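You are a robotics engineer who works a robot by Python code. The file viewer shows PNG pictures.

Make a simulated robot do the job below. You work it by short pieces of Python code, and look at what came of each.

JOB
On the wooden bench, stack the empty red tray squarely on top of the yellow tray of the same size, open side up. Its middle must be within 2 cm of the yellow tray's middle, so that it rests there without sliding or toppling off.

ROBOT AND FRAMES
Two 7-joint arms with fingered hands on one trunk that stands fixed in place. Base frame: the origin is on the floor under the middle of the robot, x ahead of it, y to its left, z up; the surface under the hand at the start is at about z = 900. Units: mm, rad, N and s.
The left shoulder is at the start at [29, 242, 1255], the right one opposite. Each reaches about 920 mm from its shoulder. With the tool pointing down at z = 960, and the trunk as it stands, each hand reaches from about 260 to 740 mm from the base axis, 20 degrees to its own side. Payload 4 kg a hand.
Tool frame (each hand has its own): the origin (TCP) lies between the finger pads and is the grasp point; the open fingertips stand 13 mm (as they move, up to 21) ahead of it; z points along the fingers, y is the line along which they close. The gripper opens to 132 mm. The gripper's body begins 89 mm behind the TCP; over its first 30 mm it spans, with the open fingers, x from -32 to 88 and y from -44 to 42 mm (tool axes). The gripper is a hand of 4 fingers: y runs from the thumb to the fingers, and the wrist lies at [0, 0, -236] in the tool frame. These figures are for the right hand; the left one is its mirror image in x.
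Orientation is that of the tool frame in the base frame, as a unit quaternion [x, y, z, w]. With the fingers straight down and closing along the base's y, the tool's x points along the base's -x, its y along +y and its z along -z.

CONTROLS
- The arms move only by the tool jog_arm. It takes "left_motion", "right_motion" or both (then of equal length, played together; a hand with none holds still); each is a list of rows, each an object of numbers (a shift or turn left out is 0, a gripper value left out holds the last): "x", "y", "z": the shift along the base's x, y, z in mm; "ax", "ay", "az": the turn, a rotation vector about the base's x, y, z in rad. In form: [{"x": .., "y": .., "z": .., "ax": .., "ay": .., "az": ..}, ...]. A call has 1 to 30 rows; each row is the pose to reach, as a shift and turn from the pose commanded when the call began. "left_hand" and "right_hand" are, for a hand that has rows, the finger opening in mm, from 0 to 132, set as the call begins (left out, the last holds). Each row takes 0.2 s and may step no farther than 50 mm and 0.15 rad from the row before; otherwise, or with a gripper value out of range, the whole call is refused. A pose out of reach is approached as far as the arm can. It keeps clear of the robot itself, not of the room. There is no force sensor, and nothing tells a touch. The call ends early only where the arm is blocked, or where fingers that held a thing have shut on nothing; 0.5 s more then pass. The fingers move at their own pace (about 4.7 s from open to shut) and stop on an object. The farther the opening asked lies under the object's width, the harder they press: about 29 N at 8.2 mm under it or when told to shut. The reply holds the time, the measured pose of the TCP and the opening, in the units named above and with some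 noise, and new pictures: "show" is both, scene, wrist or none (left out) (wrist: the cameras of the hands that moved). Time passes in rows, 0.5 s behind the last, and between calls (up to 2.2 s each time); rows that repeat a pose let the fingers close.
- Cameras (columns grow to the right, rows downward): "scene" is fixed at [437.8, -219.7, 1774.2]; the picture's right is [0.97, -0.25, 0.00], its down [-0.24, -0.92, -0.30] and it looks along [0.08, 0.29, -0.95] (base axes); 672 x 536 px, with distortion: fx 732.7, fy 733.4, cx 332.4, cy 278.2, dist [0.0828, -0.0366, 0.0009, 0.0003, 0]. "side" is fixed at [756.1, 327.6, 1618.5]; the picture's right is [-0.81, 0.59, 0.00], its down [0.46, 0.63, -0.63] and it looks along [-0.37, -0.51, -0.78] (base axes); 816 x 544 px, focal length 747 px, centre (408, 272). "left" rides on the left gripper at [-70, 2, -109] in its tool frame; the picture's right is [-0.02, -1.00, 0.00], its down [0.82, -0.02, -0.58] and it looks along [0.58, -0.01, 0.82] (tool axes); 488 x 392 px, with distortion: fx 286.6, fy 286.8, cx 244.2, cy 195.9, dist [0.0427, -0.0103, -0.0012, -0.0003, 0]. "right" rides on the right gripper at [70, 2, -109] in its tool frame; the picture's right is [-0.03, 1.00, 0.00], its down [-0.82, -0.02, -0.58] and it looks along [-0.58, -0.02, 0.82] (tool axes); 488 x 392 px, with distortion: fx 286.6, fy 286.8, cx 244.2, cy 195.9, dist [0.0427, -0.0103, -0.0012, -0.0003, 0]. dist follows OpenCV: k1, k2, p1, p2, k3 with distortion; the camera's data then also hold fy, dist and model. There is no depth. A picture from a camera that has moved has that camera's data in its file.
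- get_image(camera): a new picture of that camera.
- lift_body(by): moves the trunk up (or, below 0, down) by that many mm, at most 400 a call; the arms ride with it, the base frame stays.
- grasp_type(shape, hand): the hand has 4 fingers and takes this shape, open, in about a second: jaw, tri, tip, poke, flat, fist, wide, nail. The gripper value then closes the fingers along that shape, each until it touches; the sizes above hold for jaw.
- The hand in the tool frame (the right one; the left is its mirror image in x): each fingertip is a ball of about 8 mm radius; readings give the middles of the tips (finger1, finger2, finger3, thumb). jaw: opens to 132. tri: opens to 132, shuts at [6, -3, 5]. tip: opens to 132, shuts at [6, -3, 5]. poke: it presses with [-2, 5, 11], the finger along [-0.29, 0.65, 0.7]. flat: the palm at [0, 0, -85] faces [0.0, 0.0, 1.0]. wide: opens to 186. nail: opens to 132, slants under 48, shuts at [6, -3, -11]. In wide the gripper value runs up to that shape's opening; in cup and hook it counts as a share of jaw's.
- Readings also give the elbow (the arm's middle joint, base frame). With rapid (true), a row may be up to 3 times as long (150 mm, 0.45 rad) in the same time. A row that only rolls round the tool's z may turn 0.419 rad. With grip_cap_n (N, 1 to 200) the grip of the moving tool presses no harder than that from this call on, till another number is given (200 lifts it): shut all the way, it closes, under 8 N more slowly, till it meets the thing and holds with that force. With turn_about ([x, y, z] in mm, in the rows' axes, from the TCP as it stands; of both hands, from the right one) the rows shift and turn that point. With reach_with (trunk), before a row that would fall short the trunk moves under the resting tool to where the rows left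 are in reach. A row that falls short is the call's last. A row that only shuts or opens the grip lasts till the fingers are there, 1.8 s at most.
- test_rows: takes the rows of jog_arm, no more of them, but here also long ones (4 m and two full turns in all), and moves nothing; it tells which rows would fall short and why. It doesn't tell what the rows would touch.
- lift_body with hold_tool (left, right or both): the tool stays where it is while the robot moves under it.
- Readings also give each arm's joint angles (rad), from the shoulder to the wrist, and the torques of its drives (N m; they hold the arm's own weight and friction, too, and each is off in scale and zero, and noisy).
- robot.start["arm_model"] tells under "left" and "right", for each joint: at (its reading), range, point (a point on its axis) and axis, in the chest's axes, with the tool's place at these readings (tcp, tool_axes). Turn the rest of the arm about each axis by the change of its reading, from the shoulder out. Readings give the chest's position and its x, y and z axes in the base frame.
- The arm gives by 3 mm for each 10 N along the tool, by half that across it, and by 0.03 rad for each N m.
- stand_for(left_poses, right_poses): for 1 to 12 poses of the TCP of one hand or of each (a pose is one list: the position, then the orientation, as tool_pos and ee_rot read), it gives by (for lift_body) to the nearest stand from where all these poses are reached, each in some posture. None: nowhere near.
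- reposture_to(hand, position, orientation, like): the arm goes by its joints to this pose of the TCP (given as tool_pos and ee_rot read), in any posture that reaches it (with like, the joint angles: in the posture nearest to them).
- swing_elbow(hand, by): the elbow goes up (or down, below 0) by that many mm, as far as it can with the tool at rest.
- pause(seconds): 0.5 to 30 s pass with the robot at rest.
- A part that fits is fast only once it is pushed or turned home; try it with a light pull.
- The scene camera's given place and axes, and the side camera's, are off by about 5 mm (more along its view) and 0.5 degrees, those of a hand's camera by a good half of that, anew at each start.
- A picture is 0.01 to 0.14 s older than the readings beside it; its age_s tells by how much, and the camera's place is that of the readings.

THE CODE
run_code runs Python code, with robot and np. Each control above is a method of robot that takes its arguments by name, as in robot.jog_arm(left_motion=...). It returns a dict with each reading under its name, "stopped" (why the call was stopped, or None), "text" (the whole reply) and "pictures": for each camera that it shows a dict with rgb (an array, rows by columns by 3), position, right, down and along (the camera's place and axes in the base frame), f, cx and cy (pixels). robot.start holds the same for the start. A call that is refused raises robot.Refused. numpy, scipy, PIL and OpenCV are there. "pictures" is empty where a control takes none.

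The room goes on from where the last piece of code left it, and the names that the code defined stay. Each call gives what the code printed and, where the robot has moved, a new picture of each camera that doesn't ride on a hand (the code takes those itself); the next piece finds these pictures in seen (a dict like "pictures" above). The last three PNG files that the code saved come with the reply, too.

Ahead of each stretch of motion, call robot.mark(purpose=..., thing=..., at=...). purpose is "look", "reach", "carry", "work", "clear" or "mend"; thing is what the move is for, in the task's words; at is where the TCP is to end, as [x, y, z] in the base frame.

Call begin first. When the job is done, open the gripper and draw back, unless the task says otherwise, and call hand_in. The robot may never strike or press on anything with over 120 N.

Request:
begin()

```text
The code runs in /workdir/runs/start0.
t: 0.0
left_tool_pos: [503.1, 135.2, 1180.3]
left_ee_rot: [-0.001, 1.0, 0.0, 0.001]
left_width: 132.0
left_shape: jaw
left_fingertips: [[-18.2, 73.7, 5.6], [18.1, 74.3, 5.2], [17.4, -74.1, 4.8], [-17.2, -74.5, 4.3]]
left_joint angles: [1.637, 0.51, -1.143, 1.632, -1.511, 2.011, -0.429]
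left_joint torques: [20.53, -0.64, 7.24, -0.47, 0.0, 0.06, 0.09]
left_elbow: [352.3, 390.2, 1277.5]
right_tool_pos: [467.0, -279.4, 1133.3]
right_ee_rot: [-0.001, 1.0, -0.001, -0.001]
right_width: 132.2
right_shape: jaw
right_fingertips: [[18.0, 73.6, 5.7], [-17.7, 74.0, 5.2], [-18.0, -73.8, 5.3], [17.8, -73.3, 4.1]]
right_joint angles: [1.445, 0.895, -1.016, 1.871, 1.602, -2.011, -0.618]
right_joint torques: [12.25, 1.04, 6.46, 0.24, 0.07, -0.16, 0.06]
right_elbow: [271.0, -500.4, 1234.5]
trunk travel left (down, up): [-481.0, 274.0]
chest position: [9.8, -0.1, 1255.4]
chest axes: [[0.9994, 0.0004, -0.0353], [-0.0004, 1.0, 0.0], [0.0353, 0.0, 0.9994]]
at 0 s; pictures: scene, side
```

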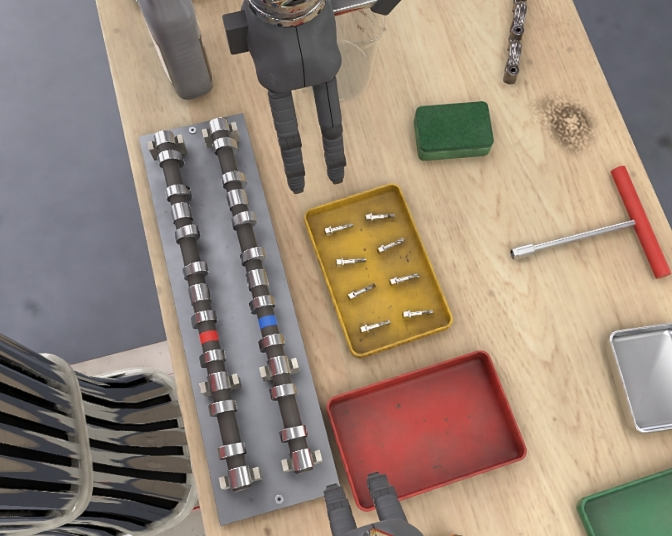

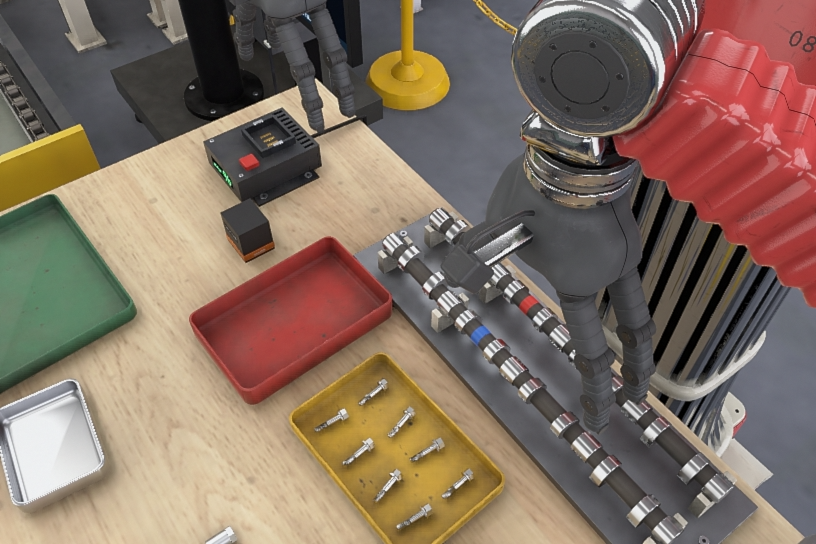

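```python
import cv2, json
from PIL import Image
s=robot.start
print(s.keys())
for k,v in s['pictures'].items():
    print(k,{a:(b if a!='rgb' else b.shape) for a,b in v.items()})
print(s['arm_model'])
P={}
for c in ['scene','side','left','right']:
    r=robot.get_image(camera=c)
    P[c]=r['pictures'][c]
    print(c,{a:(b if a!='rgb' else b.shape) for a,b in P[c].items()})
Image.fromarray(np.hstack([P['left']['rgb'],P['right']['rgb']])).resize((1952,784),Image.LANCZOS).save('w.png')
Image.fromarray(P['scene']['rgb'][160:536,280:560]).resize((1120,1504),Image.LANCZOS).save('sc.png')
Image.fromarray(P['side']['rgb'][220:544,170:520]).resize((1400,1296),Image.LANCZOS).save('sd.png')
```

```text
dict_keys(['stopped', 'text', 't', 'left_tool_pos', 'left_ee_rot', 'left_width', 'left_shape', 'left_fingertips', 'left_joint angles', 'left_joint torques', 'left_elbow', 'right_tool_pos', 'right_ee_rot', 'right_width', 'right_shape', 'right_fingertips', 'right_joint angles', 'right_joint torques', 'right_elbow', 'trunk travel left (down, up)', 'chest position', 'chest axes', 'pictures', 'arm_model'])
scene {'position': array([ 437.8, -219.7, 1774.2]), 'right': array([ 0.9681, -0.2504,  0.    ]), 'down': array([-0.2387, -0.9228, -0.3024]), 'along': array([ 0.0757,  0.2928, -0.9532]), 'f': 732.7, 'cx': 332.4, 'cy': 278.2, 'fy': 733.4, 'dist': array([ 0.0828, -0.0366,  0.0009,  0.0003,  0.    ]), 'model': 'radial', 'age_s': 0.102, 'rgb': (536, 672, 3)}
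right {'position': array([ 398.6, -276.7, 1243.6]), 'right': array([2.490e-02, 9.997e-01, 6.000e-04]), 'down': array([ 0.8171, -0.0208,  0.5761]), 'along': array([ 0.5759, -0.0139, -0.8173]), 'f': 286.6, 'cx': 244.2, 'cy': 195.9, 'fy': 286.8, 'dist': array([ 0.0427, -0.0103, -0.0012, -0.0003,  0.    ]), 'model': 'radial', 'age_s': 0.046, 'rgb': (392, 488, 3)}
left {'position': array([ 572.4,  137.6, 1288.7]), 'right': array([ 2.700e-02, -9.996e-01, -2.000e-04]), 'down': array([-0.8153, -0.0221,  0.5786]), 'along': array([-0.5784, -0.0153, -0.8156]), 'f': 286.6, 'cx': 244.2, 'cy': 195.9, 'fy': 286.8, 'dist': array([ 0.0427, -0.0103, -0.0012, -0.0003,  0.    ]), 'model': 'radial', 'age_s': 0.047, 'rgb': (392, 488, 3)}
side {'position': array([ 756.1,  327.6, 1618.5]), 'right': array([-0.8077,  0.5895,  0.    ]), 'down': array([ 0.4574,  0.6267, -0.6309]), 'along': array([-0.3719, -0.5096, -0.7759]), 'f': 747.3, 'cx': 408.0, 'cy': 272.0, 'age_s': 0.108, 'rgb': (544, 816, 3)}
{'left': {'at': [1.63694, 0.50894, -1.14319, 1.63101, -1.5118, 2.01027, -0.42865], 'range': [[-1.15192, 2.96706], [-0.40143, 2.56563], [-2.56563, 2.56563], [0.03491, 2.51327], [-2.86234, 2.86234], [-2.00713, 2.00713], [-3.00197, 3.00197]], 'point': [[18.8, 170.4, 1.5], [18.8, 242.4, 1.5], [111.2, 294.1, 7.7], [339.7, 390.2, 35.8], [405.0, 317.8, 84.3], [485.2, 135.2, 181.8], [487.2, 135.2, 126.8]], 'axis': [[0.0, -1.0, 0.0], [-0.067, 0.0, 0.9978], [-0.8713, -0.4873, -0.0585], [0.2626, -0.3621, -0.8944], [-0.3614, 0.8225, -0.4391], [0.9086, 0.4164, 0.0323], [-0.0357, 0.0005, 0.9994]], 'slides': [False, False, False, False, False, False, False], 'tcp': [493.7, 135.1, -54.4], 'tool_axes': [[-0.9994, -0.0008, -0.0357], [-0.0008, 1.0, -0.0005], [0.0357, -0.0005, -0.9994]]}, 'right': {'at': [1.44548, 0.89605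, -1.01543, 1.87152, 1.60169, -2.01097, -0.61715], 'range': [[-1.15192, 2.96706], [-0.40143, 2.56563], [-2.56563, 2.56563], [0.03491, 2.51327], [-2.86234, 2.86234], [-2.00713, 2.00713], [-3.00197, 3.00197]], 'point': [[18.8, -170.4, 1.5], [18.8, -242.4, 1.5], [84.6, -325.2, -6.7], [260.3, -502.1, -12.3], [338.2, -443.1, 35.8], [450.9, -279.3, 134.4], [452.8, -279.3, 79.4]], 'axis': [[0.0, -1.0, 0.0], [-0.124, 0.0, -0.9923], [0.6199, -0.7808, -0.0775], [-0.3032, -0.3294, 0.8942], [0.5076, 0.7383, 0.4441], [0.8155, -0.5781, 0.029], [0.0353, -0.0002, -0.9994]], 'slides': [False, False, False, False, False, False, False], 'tcp': [459.2, -279.3, -101.8], 'tool_axes': [[-0.9994, -0.0008, -0.0353], [-0.0008, 1.0, -0.0003], [0.0353, -0.0002, -0.9994]]}}
scene {'position': array([ 437.8, -219.7, 1774.2]), 'right': array([ 0.9681, -0.2504,  0.    ]), 'down': array([-0.2387, -0.9228, -0.3024]), 'along': array([ 0.0757,  0.2928, -0.9532]), 'f': 732.7, 'cx': 332.4, 'cy': 278.2, 'fy': 733.4, 'dist': array([ 0.0828, -0.0366,  0.0009,  0.0003,  0.    ]), 'model': 'radial', 'age_s': 0.102, 'rgb': (536, 672, 3)}
side {'position': array([ 756.1,  327.6, 1618.5]), 'right': array([-0.8077,  0.5895,  0.    ]), 'down': array([ 0.4574,  0.6267, -0.6309]), 'along': array([-0.3719, -0.5096, -0.7759]), 'f': 747.3, 'cx': 408.0, 'cy': 272.0, 'age_s': 0.108, 'rgb': (544, 816, 3)}
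left {'position': array([ 572.4,  137.6, 1288.7]), 'right': array([ 2.700e-02, -9.996e-01, -2.000e-04]), 'down': array([-0.8153, -0.0221,  0.5786]), 'along': array([-0.5784, -0.0153, -0.8156]), 'f': 286.6, 'cx': 244.2, 'cy': 195.9, 'fy': 286.8, 'dist': array([ 0.0427, -0.0103, -0.0012, -0.0003,  0.    ]), 'model': 'radial', 'age_s': 0.047, 'rgb': (392, 488, 3)}
right {'position': array([ 398.6, -276.7, 1243.6]), 'right': array([2.490e-02, 9.997e-01, 6.000e-04]), 'down': array([ 0.8171, -0.0208,  0.5761]), 'along': array([ 0.5759, -0.0139, -0.8173]), 'f': 286.6, 'cx': 244.2, 'cy': 195.9, 'fy': 286.8, 'dist': array([ 0.0427, -0.0103, -0.0012, -0.0003,  0.    ]), 'model': 'radial', 'age_s': 0.046, 'rgb': (392, 488, 3)}
at 0 s; pictures: w.png, sc.png, sd.png
```

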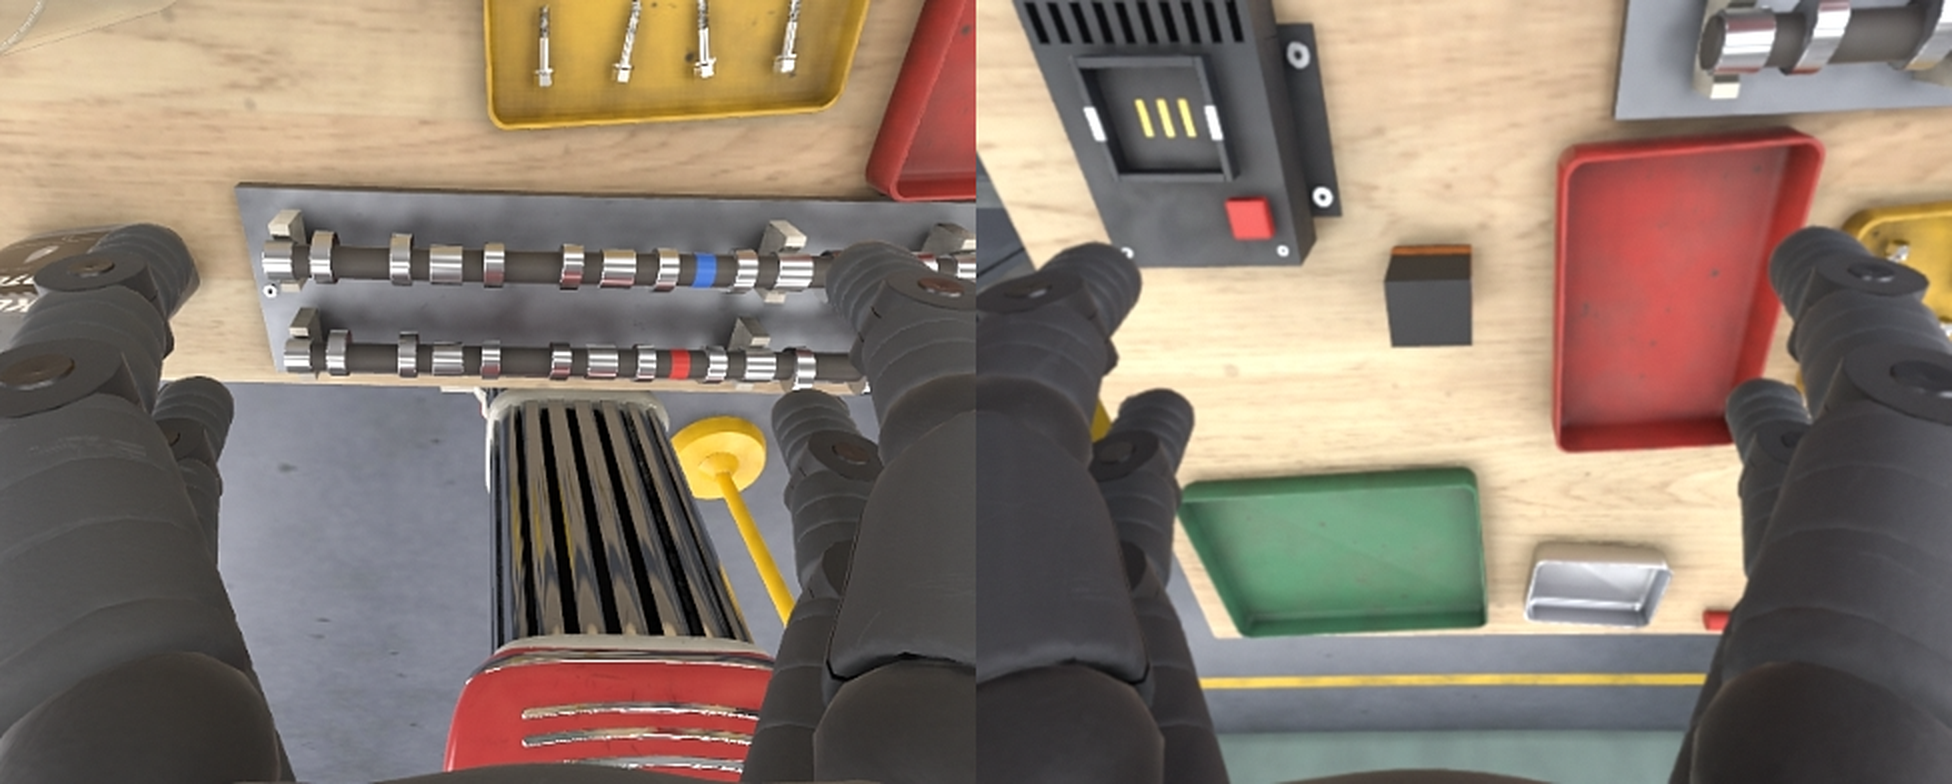

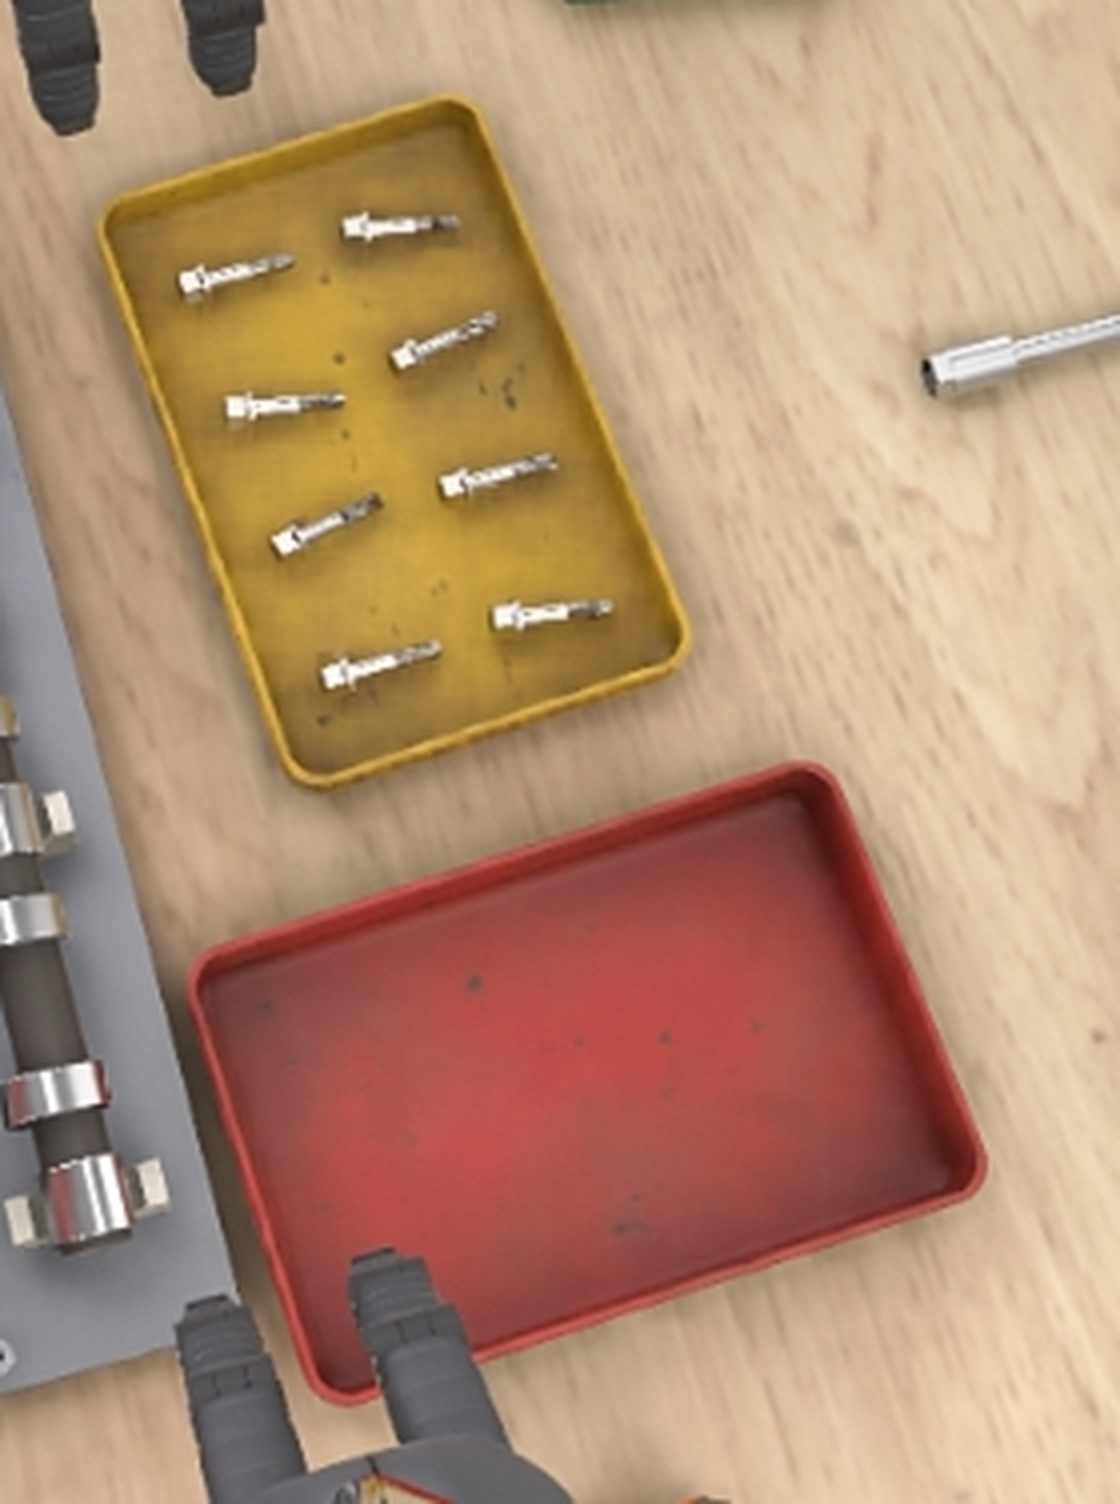

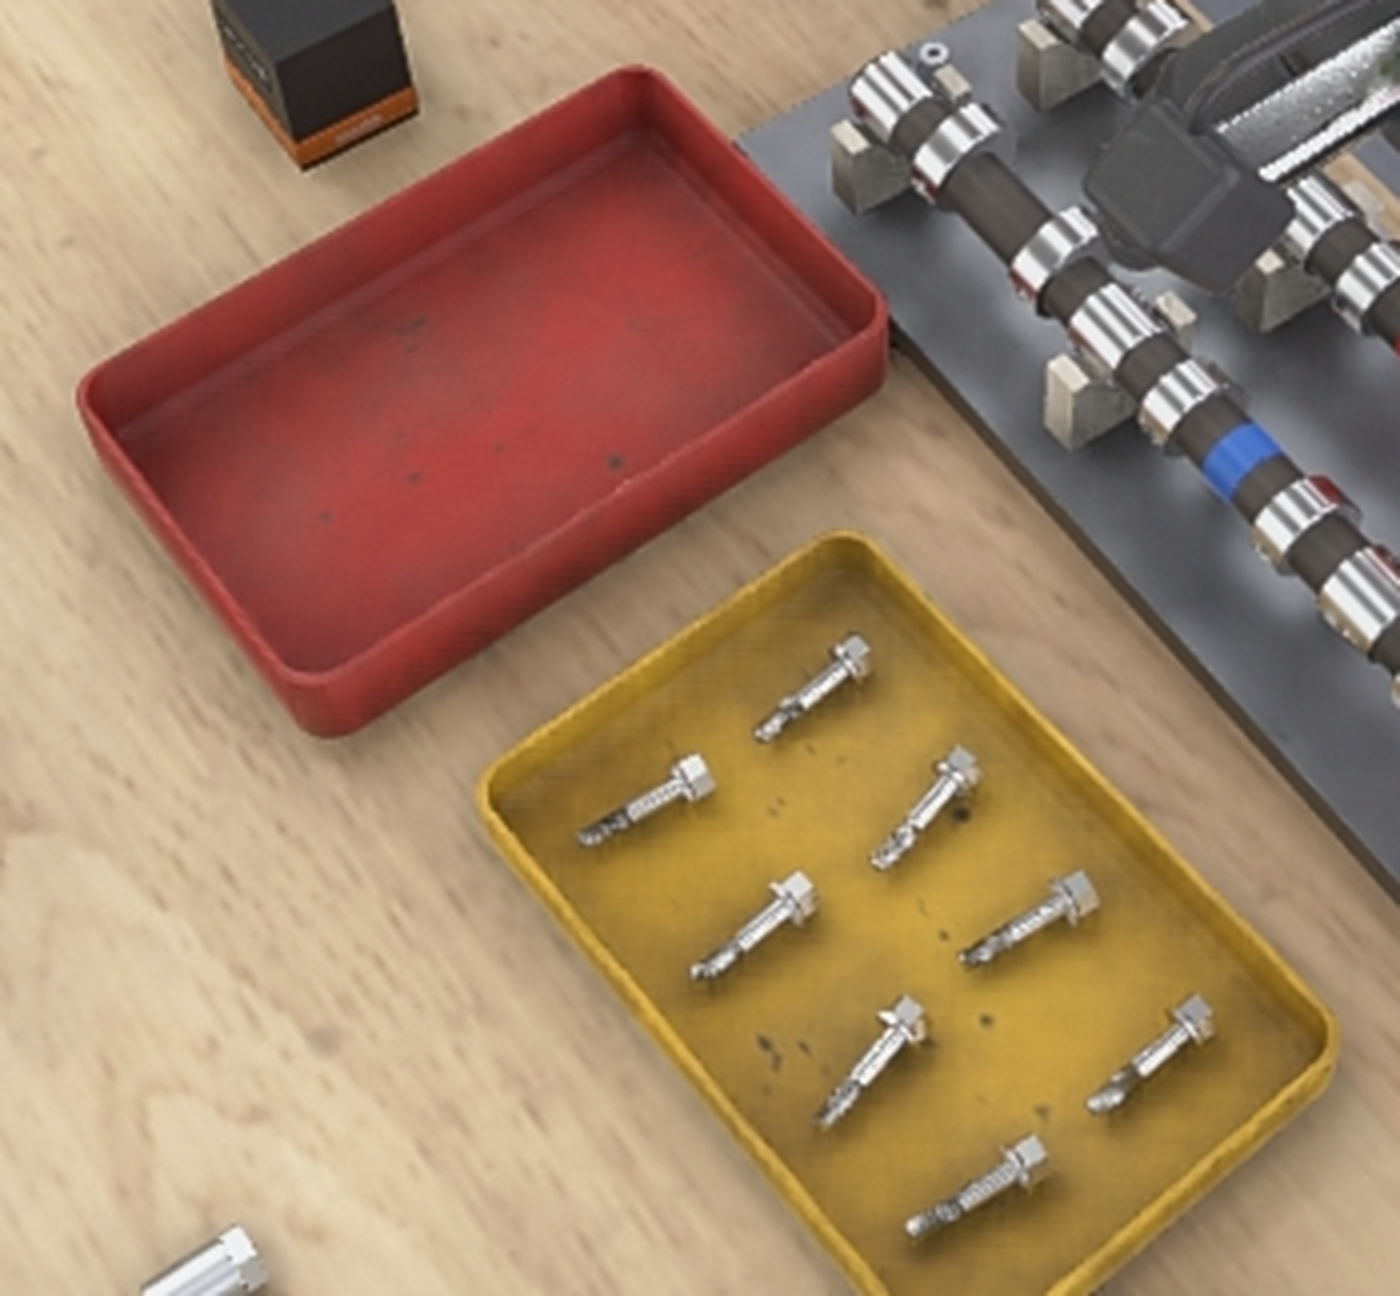

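```python
from scipy.optimize import least_squares
from scipy.spatial.transform import Rotation as Rot
def KD(c):
    return np.array([[c['f'],0,c['cx']],[0,c.get('fy',c['f']),c['cy']],[0,0,1.]]), np.array(c.get('dist',np.zeros(5)),float)
def RM(c): return np.array([c['right'],c['down'],c['along']],float)
def proj(c,X):
    X=np.atleast_2d(np.array(X,float)); K,D=KD(c)
    Y=(X-c['position'])@RM(c).T
    return cv2.projectPoints(Y,np.zeros(3),np.zeros(3),K,D)[0][:,0]
def ray(c,uv):
    K,D=KD(c); n=cv2.undistortPoints(np.array(uv,float).reshape(-1,1,2),K,D)[:,0]
    d=np.c_[n,np.ones(len(n))]@RM(c); return d/np.linalg.norm(d,axis=1)[:,None]
def onz(c,uv,z):
    d=ray(c,uv); return c['position']+d*((z-c['position'][2])/d[:,2])[:,None]
def tri(obs):
    A=np.zeros((3,3));b=np.zeros(3)
    for c,uv in obs:
        d=ray(c,uv)[0];M=np.eye(3)-np.outer(d,d);A+=M;b+=M@c['position']
    X=np.linalg.solve(A,b)
    return X,[np.round(proj(c,X)[0]-np.array(uv),1) for c,uv in obs]
sc=lambda u,v:(P['scene'],(280+u/4-.5,160+v/4-.5))
sd=lambda u,v:(P['side'],(170+u/4-.5,220+v/4-.5))
rr=lambda u,v:(P['right'],((u-976)/2-.5,v/2-.5))
ll=lambda u,v:(P['left'],(u/2-.5,v/2-.5))
np.set_printoptions(precision=1,suppress=True)
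for n,o in {'r -x+y':[sc(200,968),sd(880,312),rr(1815,142)],'r +x+y':[sc(822,770),sd(305,678)],'r +x-y':[sc(980,1182),sd(85,390),rr(1562,445)],'r -x-y':[sc(328,1393),sd(640,70),rr(1568,162)],
 'y -x+y':[sc(108,213),sd(1330,1050),ll(497,123)],'y +x-y':[sc(684,660),sd(485,790)],'y -x-y':[sc(305,778),sd(845,535),ll(830,103)],
 'rspot':[sc(475,984),sd(616,463),rr(1732,207)],'rspot2':[sc(665,1038),sd(413,478),rr(1715,272)],'rspot1b':[sc(475,984),sd(616,463)],'rspot2b':[sc(665,1038),sd(413,478)],'yspot':[sc(339,358),sd(987,1021)]}.items():
    print(n,*tri(o))
```

```text
r -x+y [ 466.9 -103.9  934.2] [array([ 2.2, -0.1]), array([ 0.4, -0.2]), array([ 1.1, -2.2])]
r +x+y [656.1 -93.8 933. ] [array([2.2, 0.4]), array([ 2.5, -0.1])]
r +x-y [ 662.3 -214.2  933.1] [array([2.8, 0.1]), array([ 1.3, -0.7]), array([ 0.5, -1.1])]
r -x-y [ 472.2 -224.2  933. ] [array([2.6, 1. ]), array([ 0.4, -0.1]), array([ 1.7, -2.1])]
y -x+y [500.  134.6 912. ] [array([3.4, 1.5]), array([-0.2, -0.8]), array([-2.9,  3.1])]
y +x-y [631.4 -48.5 913.2] [array([1.8, 0.4]), array([ 2.1, -0.1])]
y -x-y [513.7 -56.5 919.2] [array([4.2, 0.2]), array([-0.4, -0.4]), array([-3.7,  4.7])]
rspot [ 534.4 -122.9  890.3] [array([-7.8,  2.6]), array([10.8,  1.2]), array([-8.8, 16.7])]
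rspot2 [ 580.4 -142.1  903.5] [array([-12.2,  -6.3]), array([17.9, -0.5]), array([-19.6,  22.3])]
rspot1b [ 544.9 -124.4  900.3] [array([1.7, 0.4]), array([ 1.8, -0.1])]
rspot2b [ 594.8 -153.5  901.4] [array([2.2, 0.5]), array([ 2.3, -0.1])]
yspot [558.5  75.5 898.1] [array([2. , 0.6]), array([ 2.5, -0.3])]
at 0 s; pictures: none, as the robot has not moved
```

```python
from scipy.ndimage import map_coordinates, gaussian_filter1d
from scipy.spatial import ConvexHull
def grab(c,n=4):
    L=[robot.get_image(camera=c)['pictures'][c] for _ in range(n)]
    o=dict(L[-1]); o['rgb']=np.mean([l['rgb'].astype(float) for l in L],0).round().astype(np.uint8)
    for k in ['position','right','down','along']: o[k]=np.mean([l[k] for l in L],0)
    return o
P0={c:grab(c) for c in ['scene','side','left','right']}
def crop(c,box,k,name,pts=None):
    x0,y0,x1,y1=box
    im=np.array(Image.fromarray(c['rgb'][y0:y1,x0:x1]).resize(((x1-x0)*k,(y1-y0)*k),Image.BICUBIC))
    for p,col in (pts or []):
        for u,v in p:
            cv2.circle(im,(int(round((u-x0+.5)*k-.5)),int(round((v-y0+.5)*k-.5))),1,col,-1)
    Image.fromarray(im).save(name); return im
crop(P0['side'],(180,290,330,440),8,'a.png')
crop(P0['right'],(270,40,488,240),6,'b.png')
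crop(P0['left'],(225,0,488,115),6,'c.png');
```

```text
at 0 s; pictures: a.png, b.png, c.png
```

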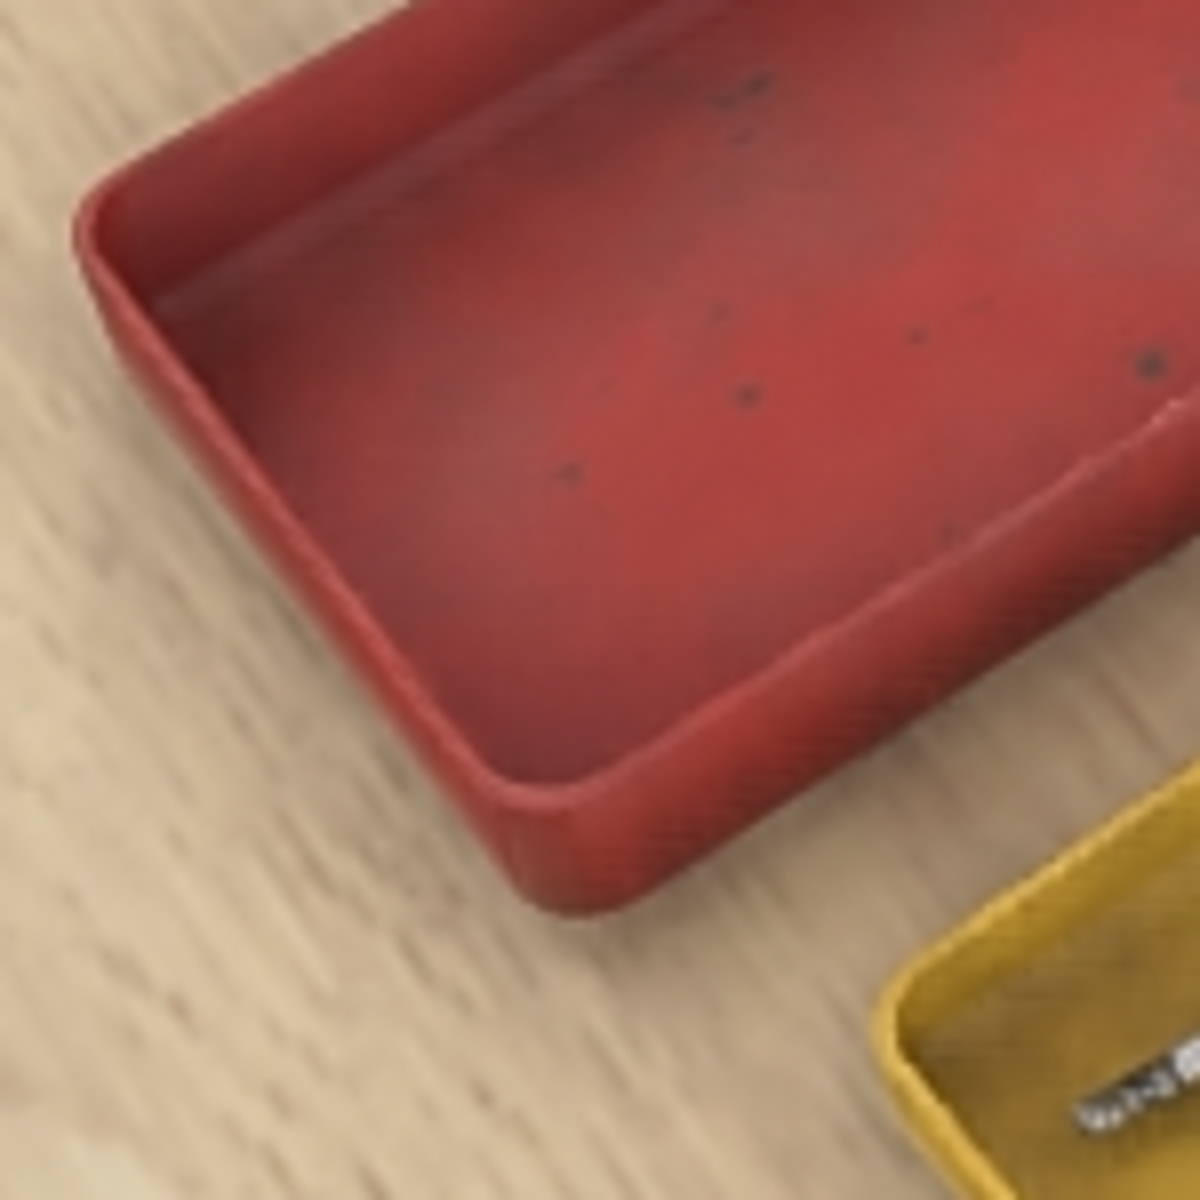

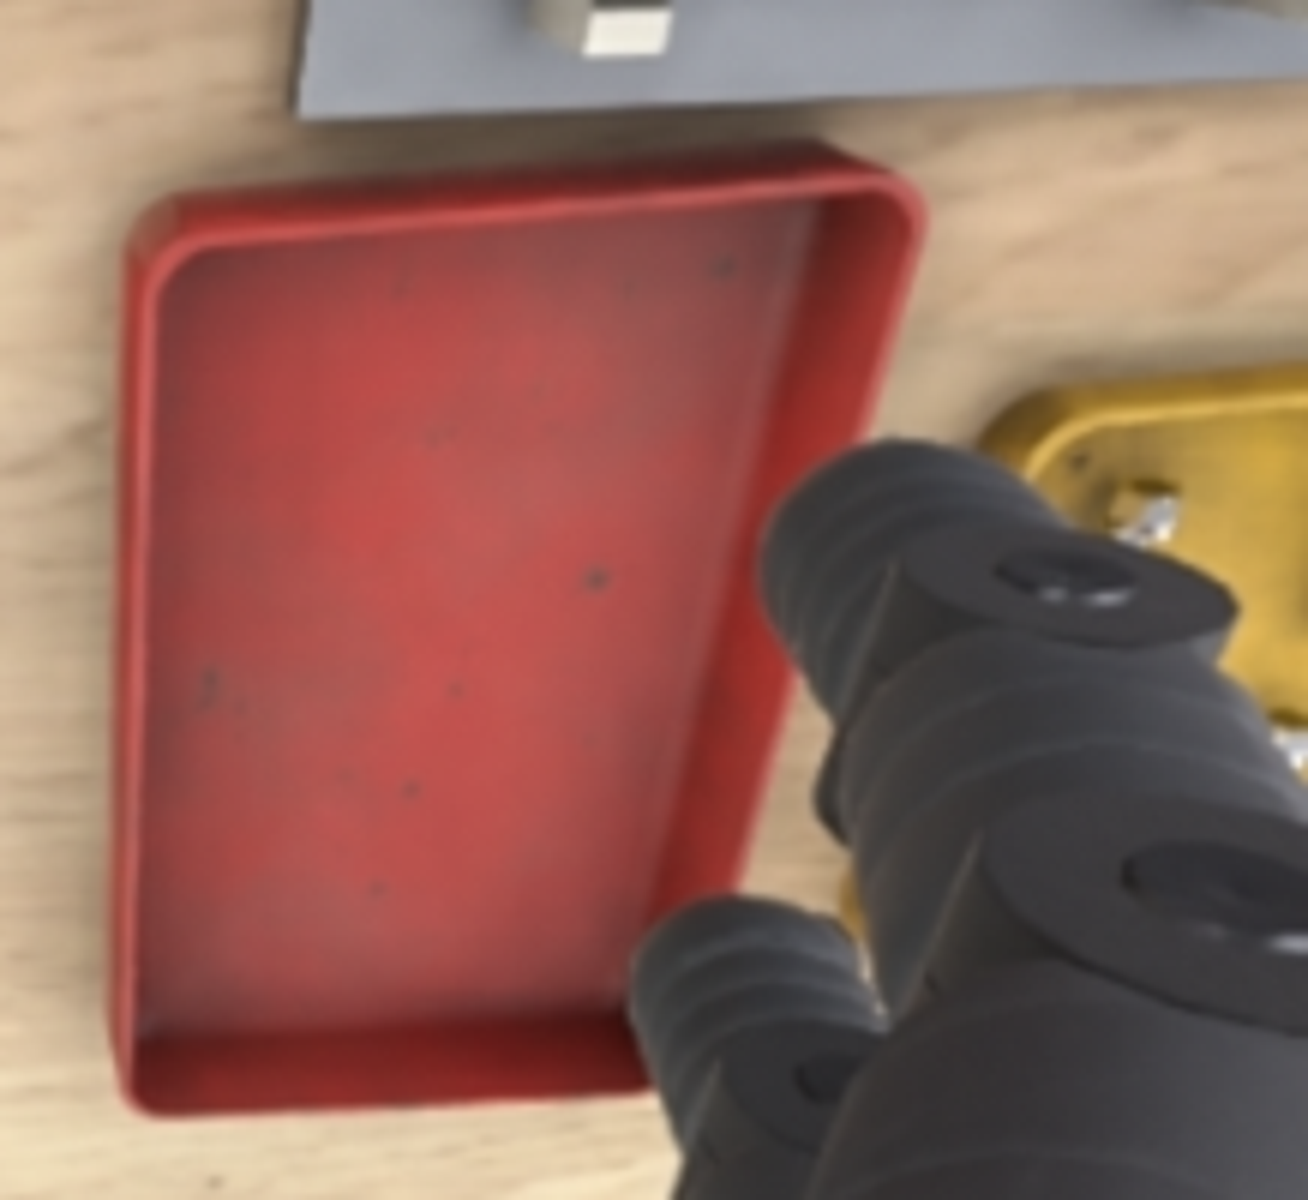

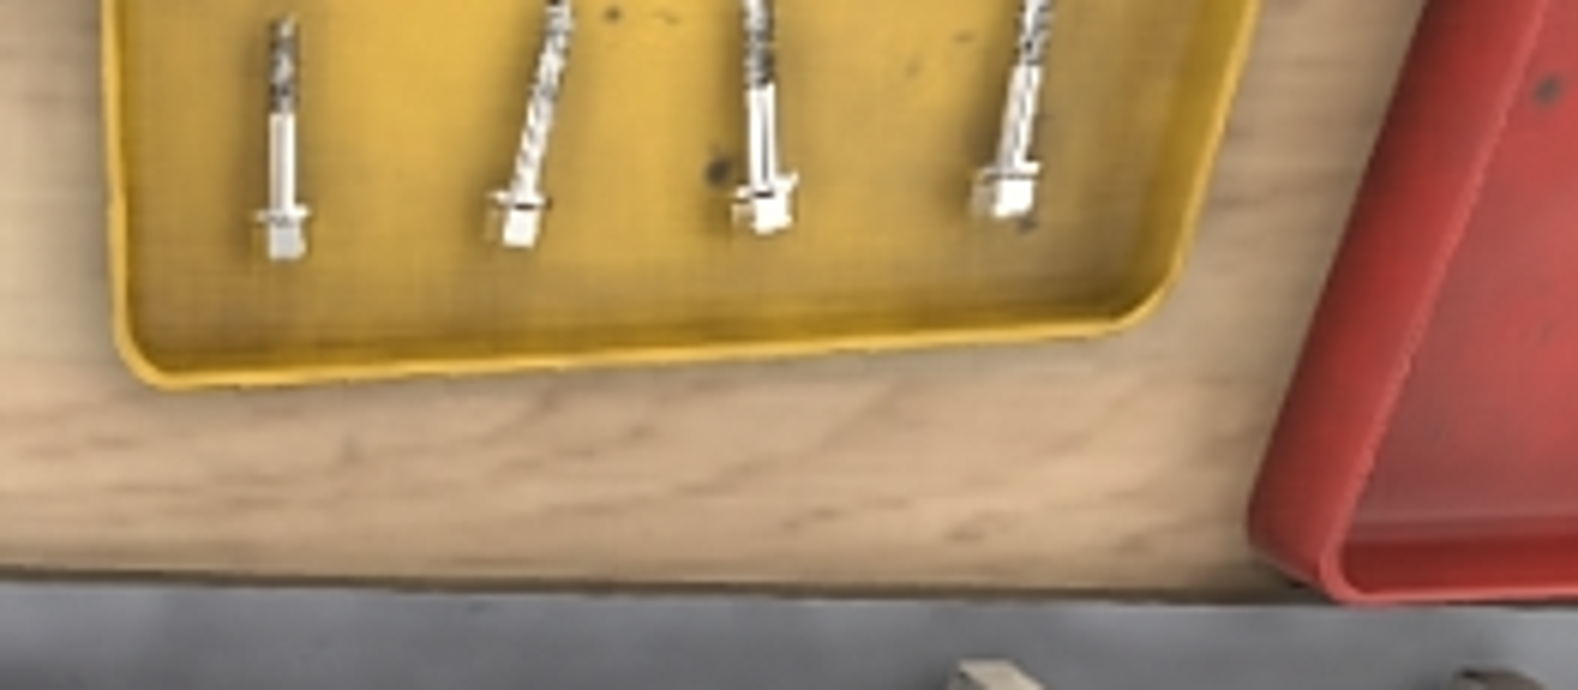

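```python
def rrect(L,W,r,n=8):
    o=[]
    for i,(sx,sy) in enumerate([(1,1),(-1,1),(-1,-1),(1,-1)]):
        a=np.linspace(0,np.pi/2,n)+i*np.pi/2
        o.append(np.c_[sx*(L/2-r)+r*np.cos(a),sy*(W/2-r)+r*np.sin(a)])
    return np.vstack(o)
def ring(x,y,th,z,L,W,r):
    p=rrect(L,W,r); c,s_=np.cos(th),np.sin(th)
    return np.c_[p@np.array([[c,s_],[-s_,c]])+[x,y],np.full(len(p),z)]
def dense(R,step=3):
    o=[]
    for a,b in zip(R,np.roll(R,-1,0)):
        n=max(1,int(np.linalg.norm(b-a)/step)); o.append(a+(b-a)*np.arange(n)[:,None]/n)
    return np.vstack(o)
def adj(c,d):
    o=dict(c); R=Rot.from_rotvec(d[3:]).as_matrix()
    o['position']=np.array(c['position'])+d[:3]
    for k in ['right','down','along']: o[k]=R@c[k]
    return o
def feat(c,col):
    I=c['rgb'].astype(float)
    return (I[...,0]-1.25*I[...,1]) if col=='r' else (I[...,1]-1.25*I[...,2])
def edgepts(c,X,col,w=5,thr=22):
    uv=proj(c,X); h=ConvexHull(uv); poly=uv[h.vertices]; F=feat(c,col); G=c['rgb'].astype(float).mean(2)
    out=[]; ts=np.arange(-w-2,w+2.01,.25); H,Wd=F.shape
    for a,b in zip(poly,np.roll(poly,-1,0)):
        l=np.linalg.norm(b-a); t=(b-a)/l; n=np.array([t[1],-t[0]]); m=max(1,int(l/3))
        for s_ in (np.arange(m)+.5)/m:
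            p=a+(b-a)*s_; q=p+ts[:,None]*n
            if q.min()<1 or q[:,0].max()>Wd-2 or q[:,1].max()>H-2: continue
            f=map_coordinates(F,[q[:,1],q[:,0]],order=1); g=gaussian_filter1d(f,3,order=1,mode='nearest')
            i=np.argmin(g[8:-8])+8
            if f[i-8]-f[i+8]<thr: continue
            if map_coordinates(G,[q[i+8:i+9,1],q[i+8:i+9,0]],order=1)[0]<90: continue
            out.append(q[i])
    return np.array(out).reshape(-1,2)
def hulld(c,X,pts):
    if len(pts)==0: return np.zeros(0)
    e=ConvexHull(proj(c,X)).equations
    return (pts@e[:,:2].T+e[:,2]).max(1)
cams=['scene','side','left','right']
def models(p):
    rx,ry,rt,yx,yy,yt,z0,hr,hy,L,W,r=p[:12]
    return {'r':np.vstack([ring(rx,ry,rt,z0+.5,L,W,r),ring(rx,ry,rt,z0+hr,L,W,r)]),'y':np.vstack([ring(yx,yy,yt,z0+.5,L,W,r),ring(yx,yy,yt,z0+hy,L,W,r)])}
B=lambda u,v:('right',(270+u/6-.5,40+v/6-.5)); C=lambda u,v:('left',(225+u/6-.5,v/6-.5)); A=lambda u,v:('side',(180+u/8-.5,290+v/8-.5))
S1=lambda u,v:('scene',sc(u,v)[1]); S2=lambda u,v:('side',sd(u,v)[1])
spots=[[S1(475,984),A(1152,364),B(596,579),C(1547,90)],[S1(665,1038),A(748,395),B(411,789)],[S1(757,1026),A(571,472),B(377,888)],[S1(268,1007),B(724,265)],[S1(339,358),S2(987,1021)],[S2(961,815),C(718,171)],[S1(323,720),B(1079,461),C(1026,224)]]
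X0=np.array([tri([(P0[n],uv) for n,uv in s_])[0] for s_ in spots]); print(X0)
p=np.r_[564,-159,.055,566,43,np.pi/2+.068,898,35,20,200,130,12,0,np.zeros(24),X0.ravel()]
def res(p,E):
    M=models(p); cs={n:adj(P0[n],p[13+6*i:19+6*i]) for i,n in enumerate(cams)}
    o=[(hulld(cs[n],M[col],E[n,col])-p[12])/1.0 for n,col in E]
    X=p[37:].reshape(-1,3)
    for x,s_ in zip(X,spots):
        for n,uv in s_: o.append((proj(cs[n],x)[0]-uv)/.4)
    o.append((X[:,2]-p[6]-2.5)/1.)
    for i,n in enumerate(cams):
        k=1 if i<2 else .55
        o.append(p[13+6*i:16+6*i]/(3.5*k)); o.append(p[16+6*i:19+6*i]/(.0055*k))
    o.append([p[12]/.3])
    return np.concatenate(o)
for it,w in enumerate([7,3,2]):
    M=models(p); cs={n:adj(P0[n],p[13+6*i:19+6*i]) for i,n in enumerate(cams)}
    E={(n,col):edgepts(cs[n],M[col],col,w) for n in cams for col in 'ry'}
    f=least_squares(res,p,args=(E,),loss='soft_l1',x_scale='jac',max_nfev=30); p=f.x
    np.set_printoptions(precision=3,suppress=True)
    print(p[:13],{k:len(v) for k,v in E.items()},np.median(abs(f.fun)))
print(p[13:37].reshape(4,6)); print(np.sqrt(np.diag(np.linalg.inv(f.jac.T@f.jac)))[:13])
M=models(p); cs={n:adj(P0[n],p[13+6*i:19+6*i]) for i,n in enumerate(cams)}
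def ov(c,M): return [(proj(c,dense(M[k][32:])),(0,255,255)) for k in M]+[(proj(c,dense(M[k][:32])),(0,0,255)) for k in M]
crop(cs['scene'],(280,160,560,536),4,'a.png',ov(cs['scene'],M))
crop(cs['side'],(170,220,520,544),4,'b.png',ov(cs['side'],M))
crop(cs['right'],(270,40,488,240),6,'c.png',ov(cs['right'],M));
p0=p.copy();E0=E
```

```text
[[ 548.2 -124.4  905.2]
 [ 596.  -153.3  904.7]
 [ 622.8 -156.7  904.6]
 [ 483.7 -117.5  912.6]
 [ 558.5   75.5  898.1]
 [ 538.3   27.9  914.9]
 [ 526.   -37.5  906.7]]
[ 565.863 -158.759    0.05   568.287   43.098    1.639  908.35    30.192
   17.247  199.374  129.579   12.307   -0.503] {('scene', 'r'): 163, ('scene', 'y'): 175, ('side', 'r'): 179, ('side', 'y'): 176, ('left', 'r'): 47, ('left', 'y'): 99, ('right', 'r'): 156, ('right', 'y'): 26} 0.17537030482646432
[ 567.897 -158.57     0.05   569.863   43.254    1.64   908.479   29.83
   17.197  198.612  129.317   11.624   -0.342] {('scene', 'r'): 162, ('scene', 'y'): 175, ('side', 'r'): 179, ('side', 'y'): 178, ('left', 'r'): 47, ('left', 'y'): 97, ('right', 'r'): 131, ('right', 'y'): 22} 0.12973790836747817
[ 567.883 -158.658    0.05   569.855   43.179    1.64   908.334   29.735
   17.104  198.717  129.384   11.626   -0.349] {('scene', 'r'): 163, ('scene', 'y'): 175, ('side', 'r'): 180, ('side', 'y'): 180, ('left', 'r'): 47, ('left', 'y'): 97, ('right', 'r'): 129, ('right', 'y'): 24} 0.13916164389795016
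[[ 2.141 -2.803  1.285  0.004 -0.005 -0.007]
 [ 1.452 -2.46  -1.114 -0.001  0.    -0.   ]
 [-1.924  1.109 -0.792  0.     0.002 -0.002]
 [ 0.411  0.314  0.737 -0.001 -0.001  0.004]]
[1.753 1.639 0.003 1.774 1.678 0.003 2.692 0.659 0.651 1.273 1.043 0.557
 0.379]
at 0 s; pictures: a.png, b.png, c.png
```

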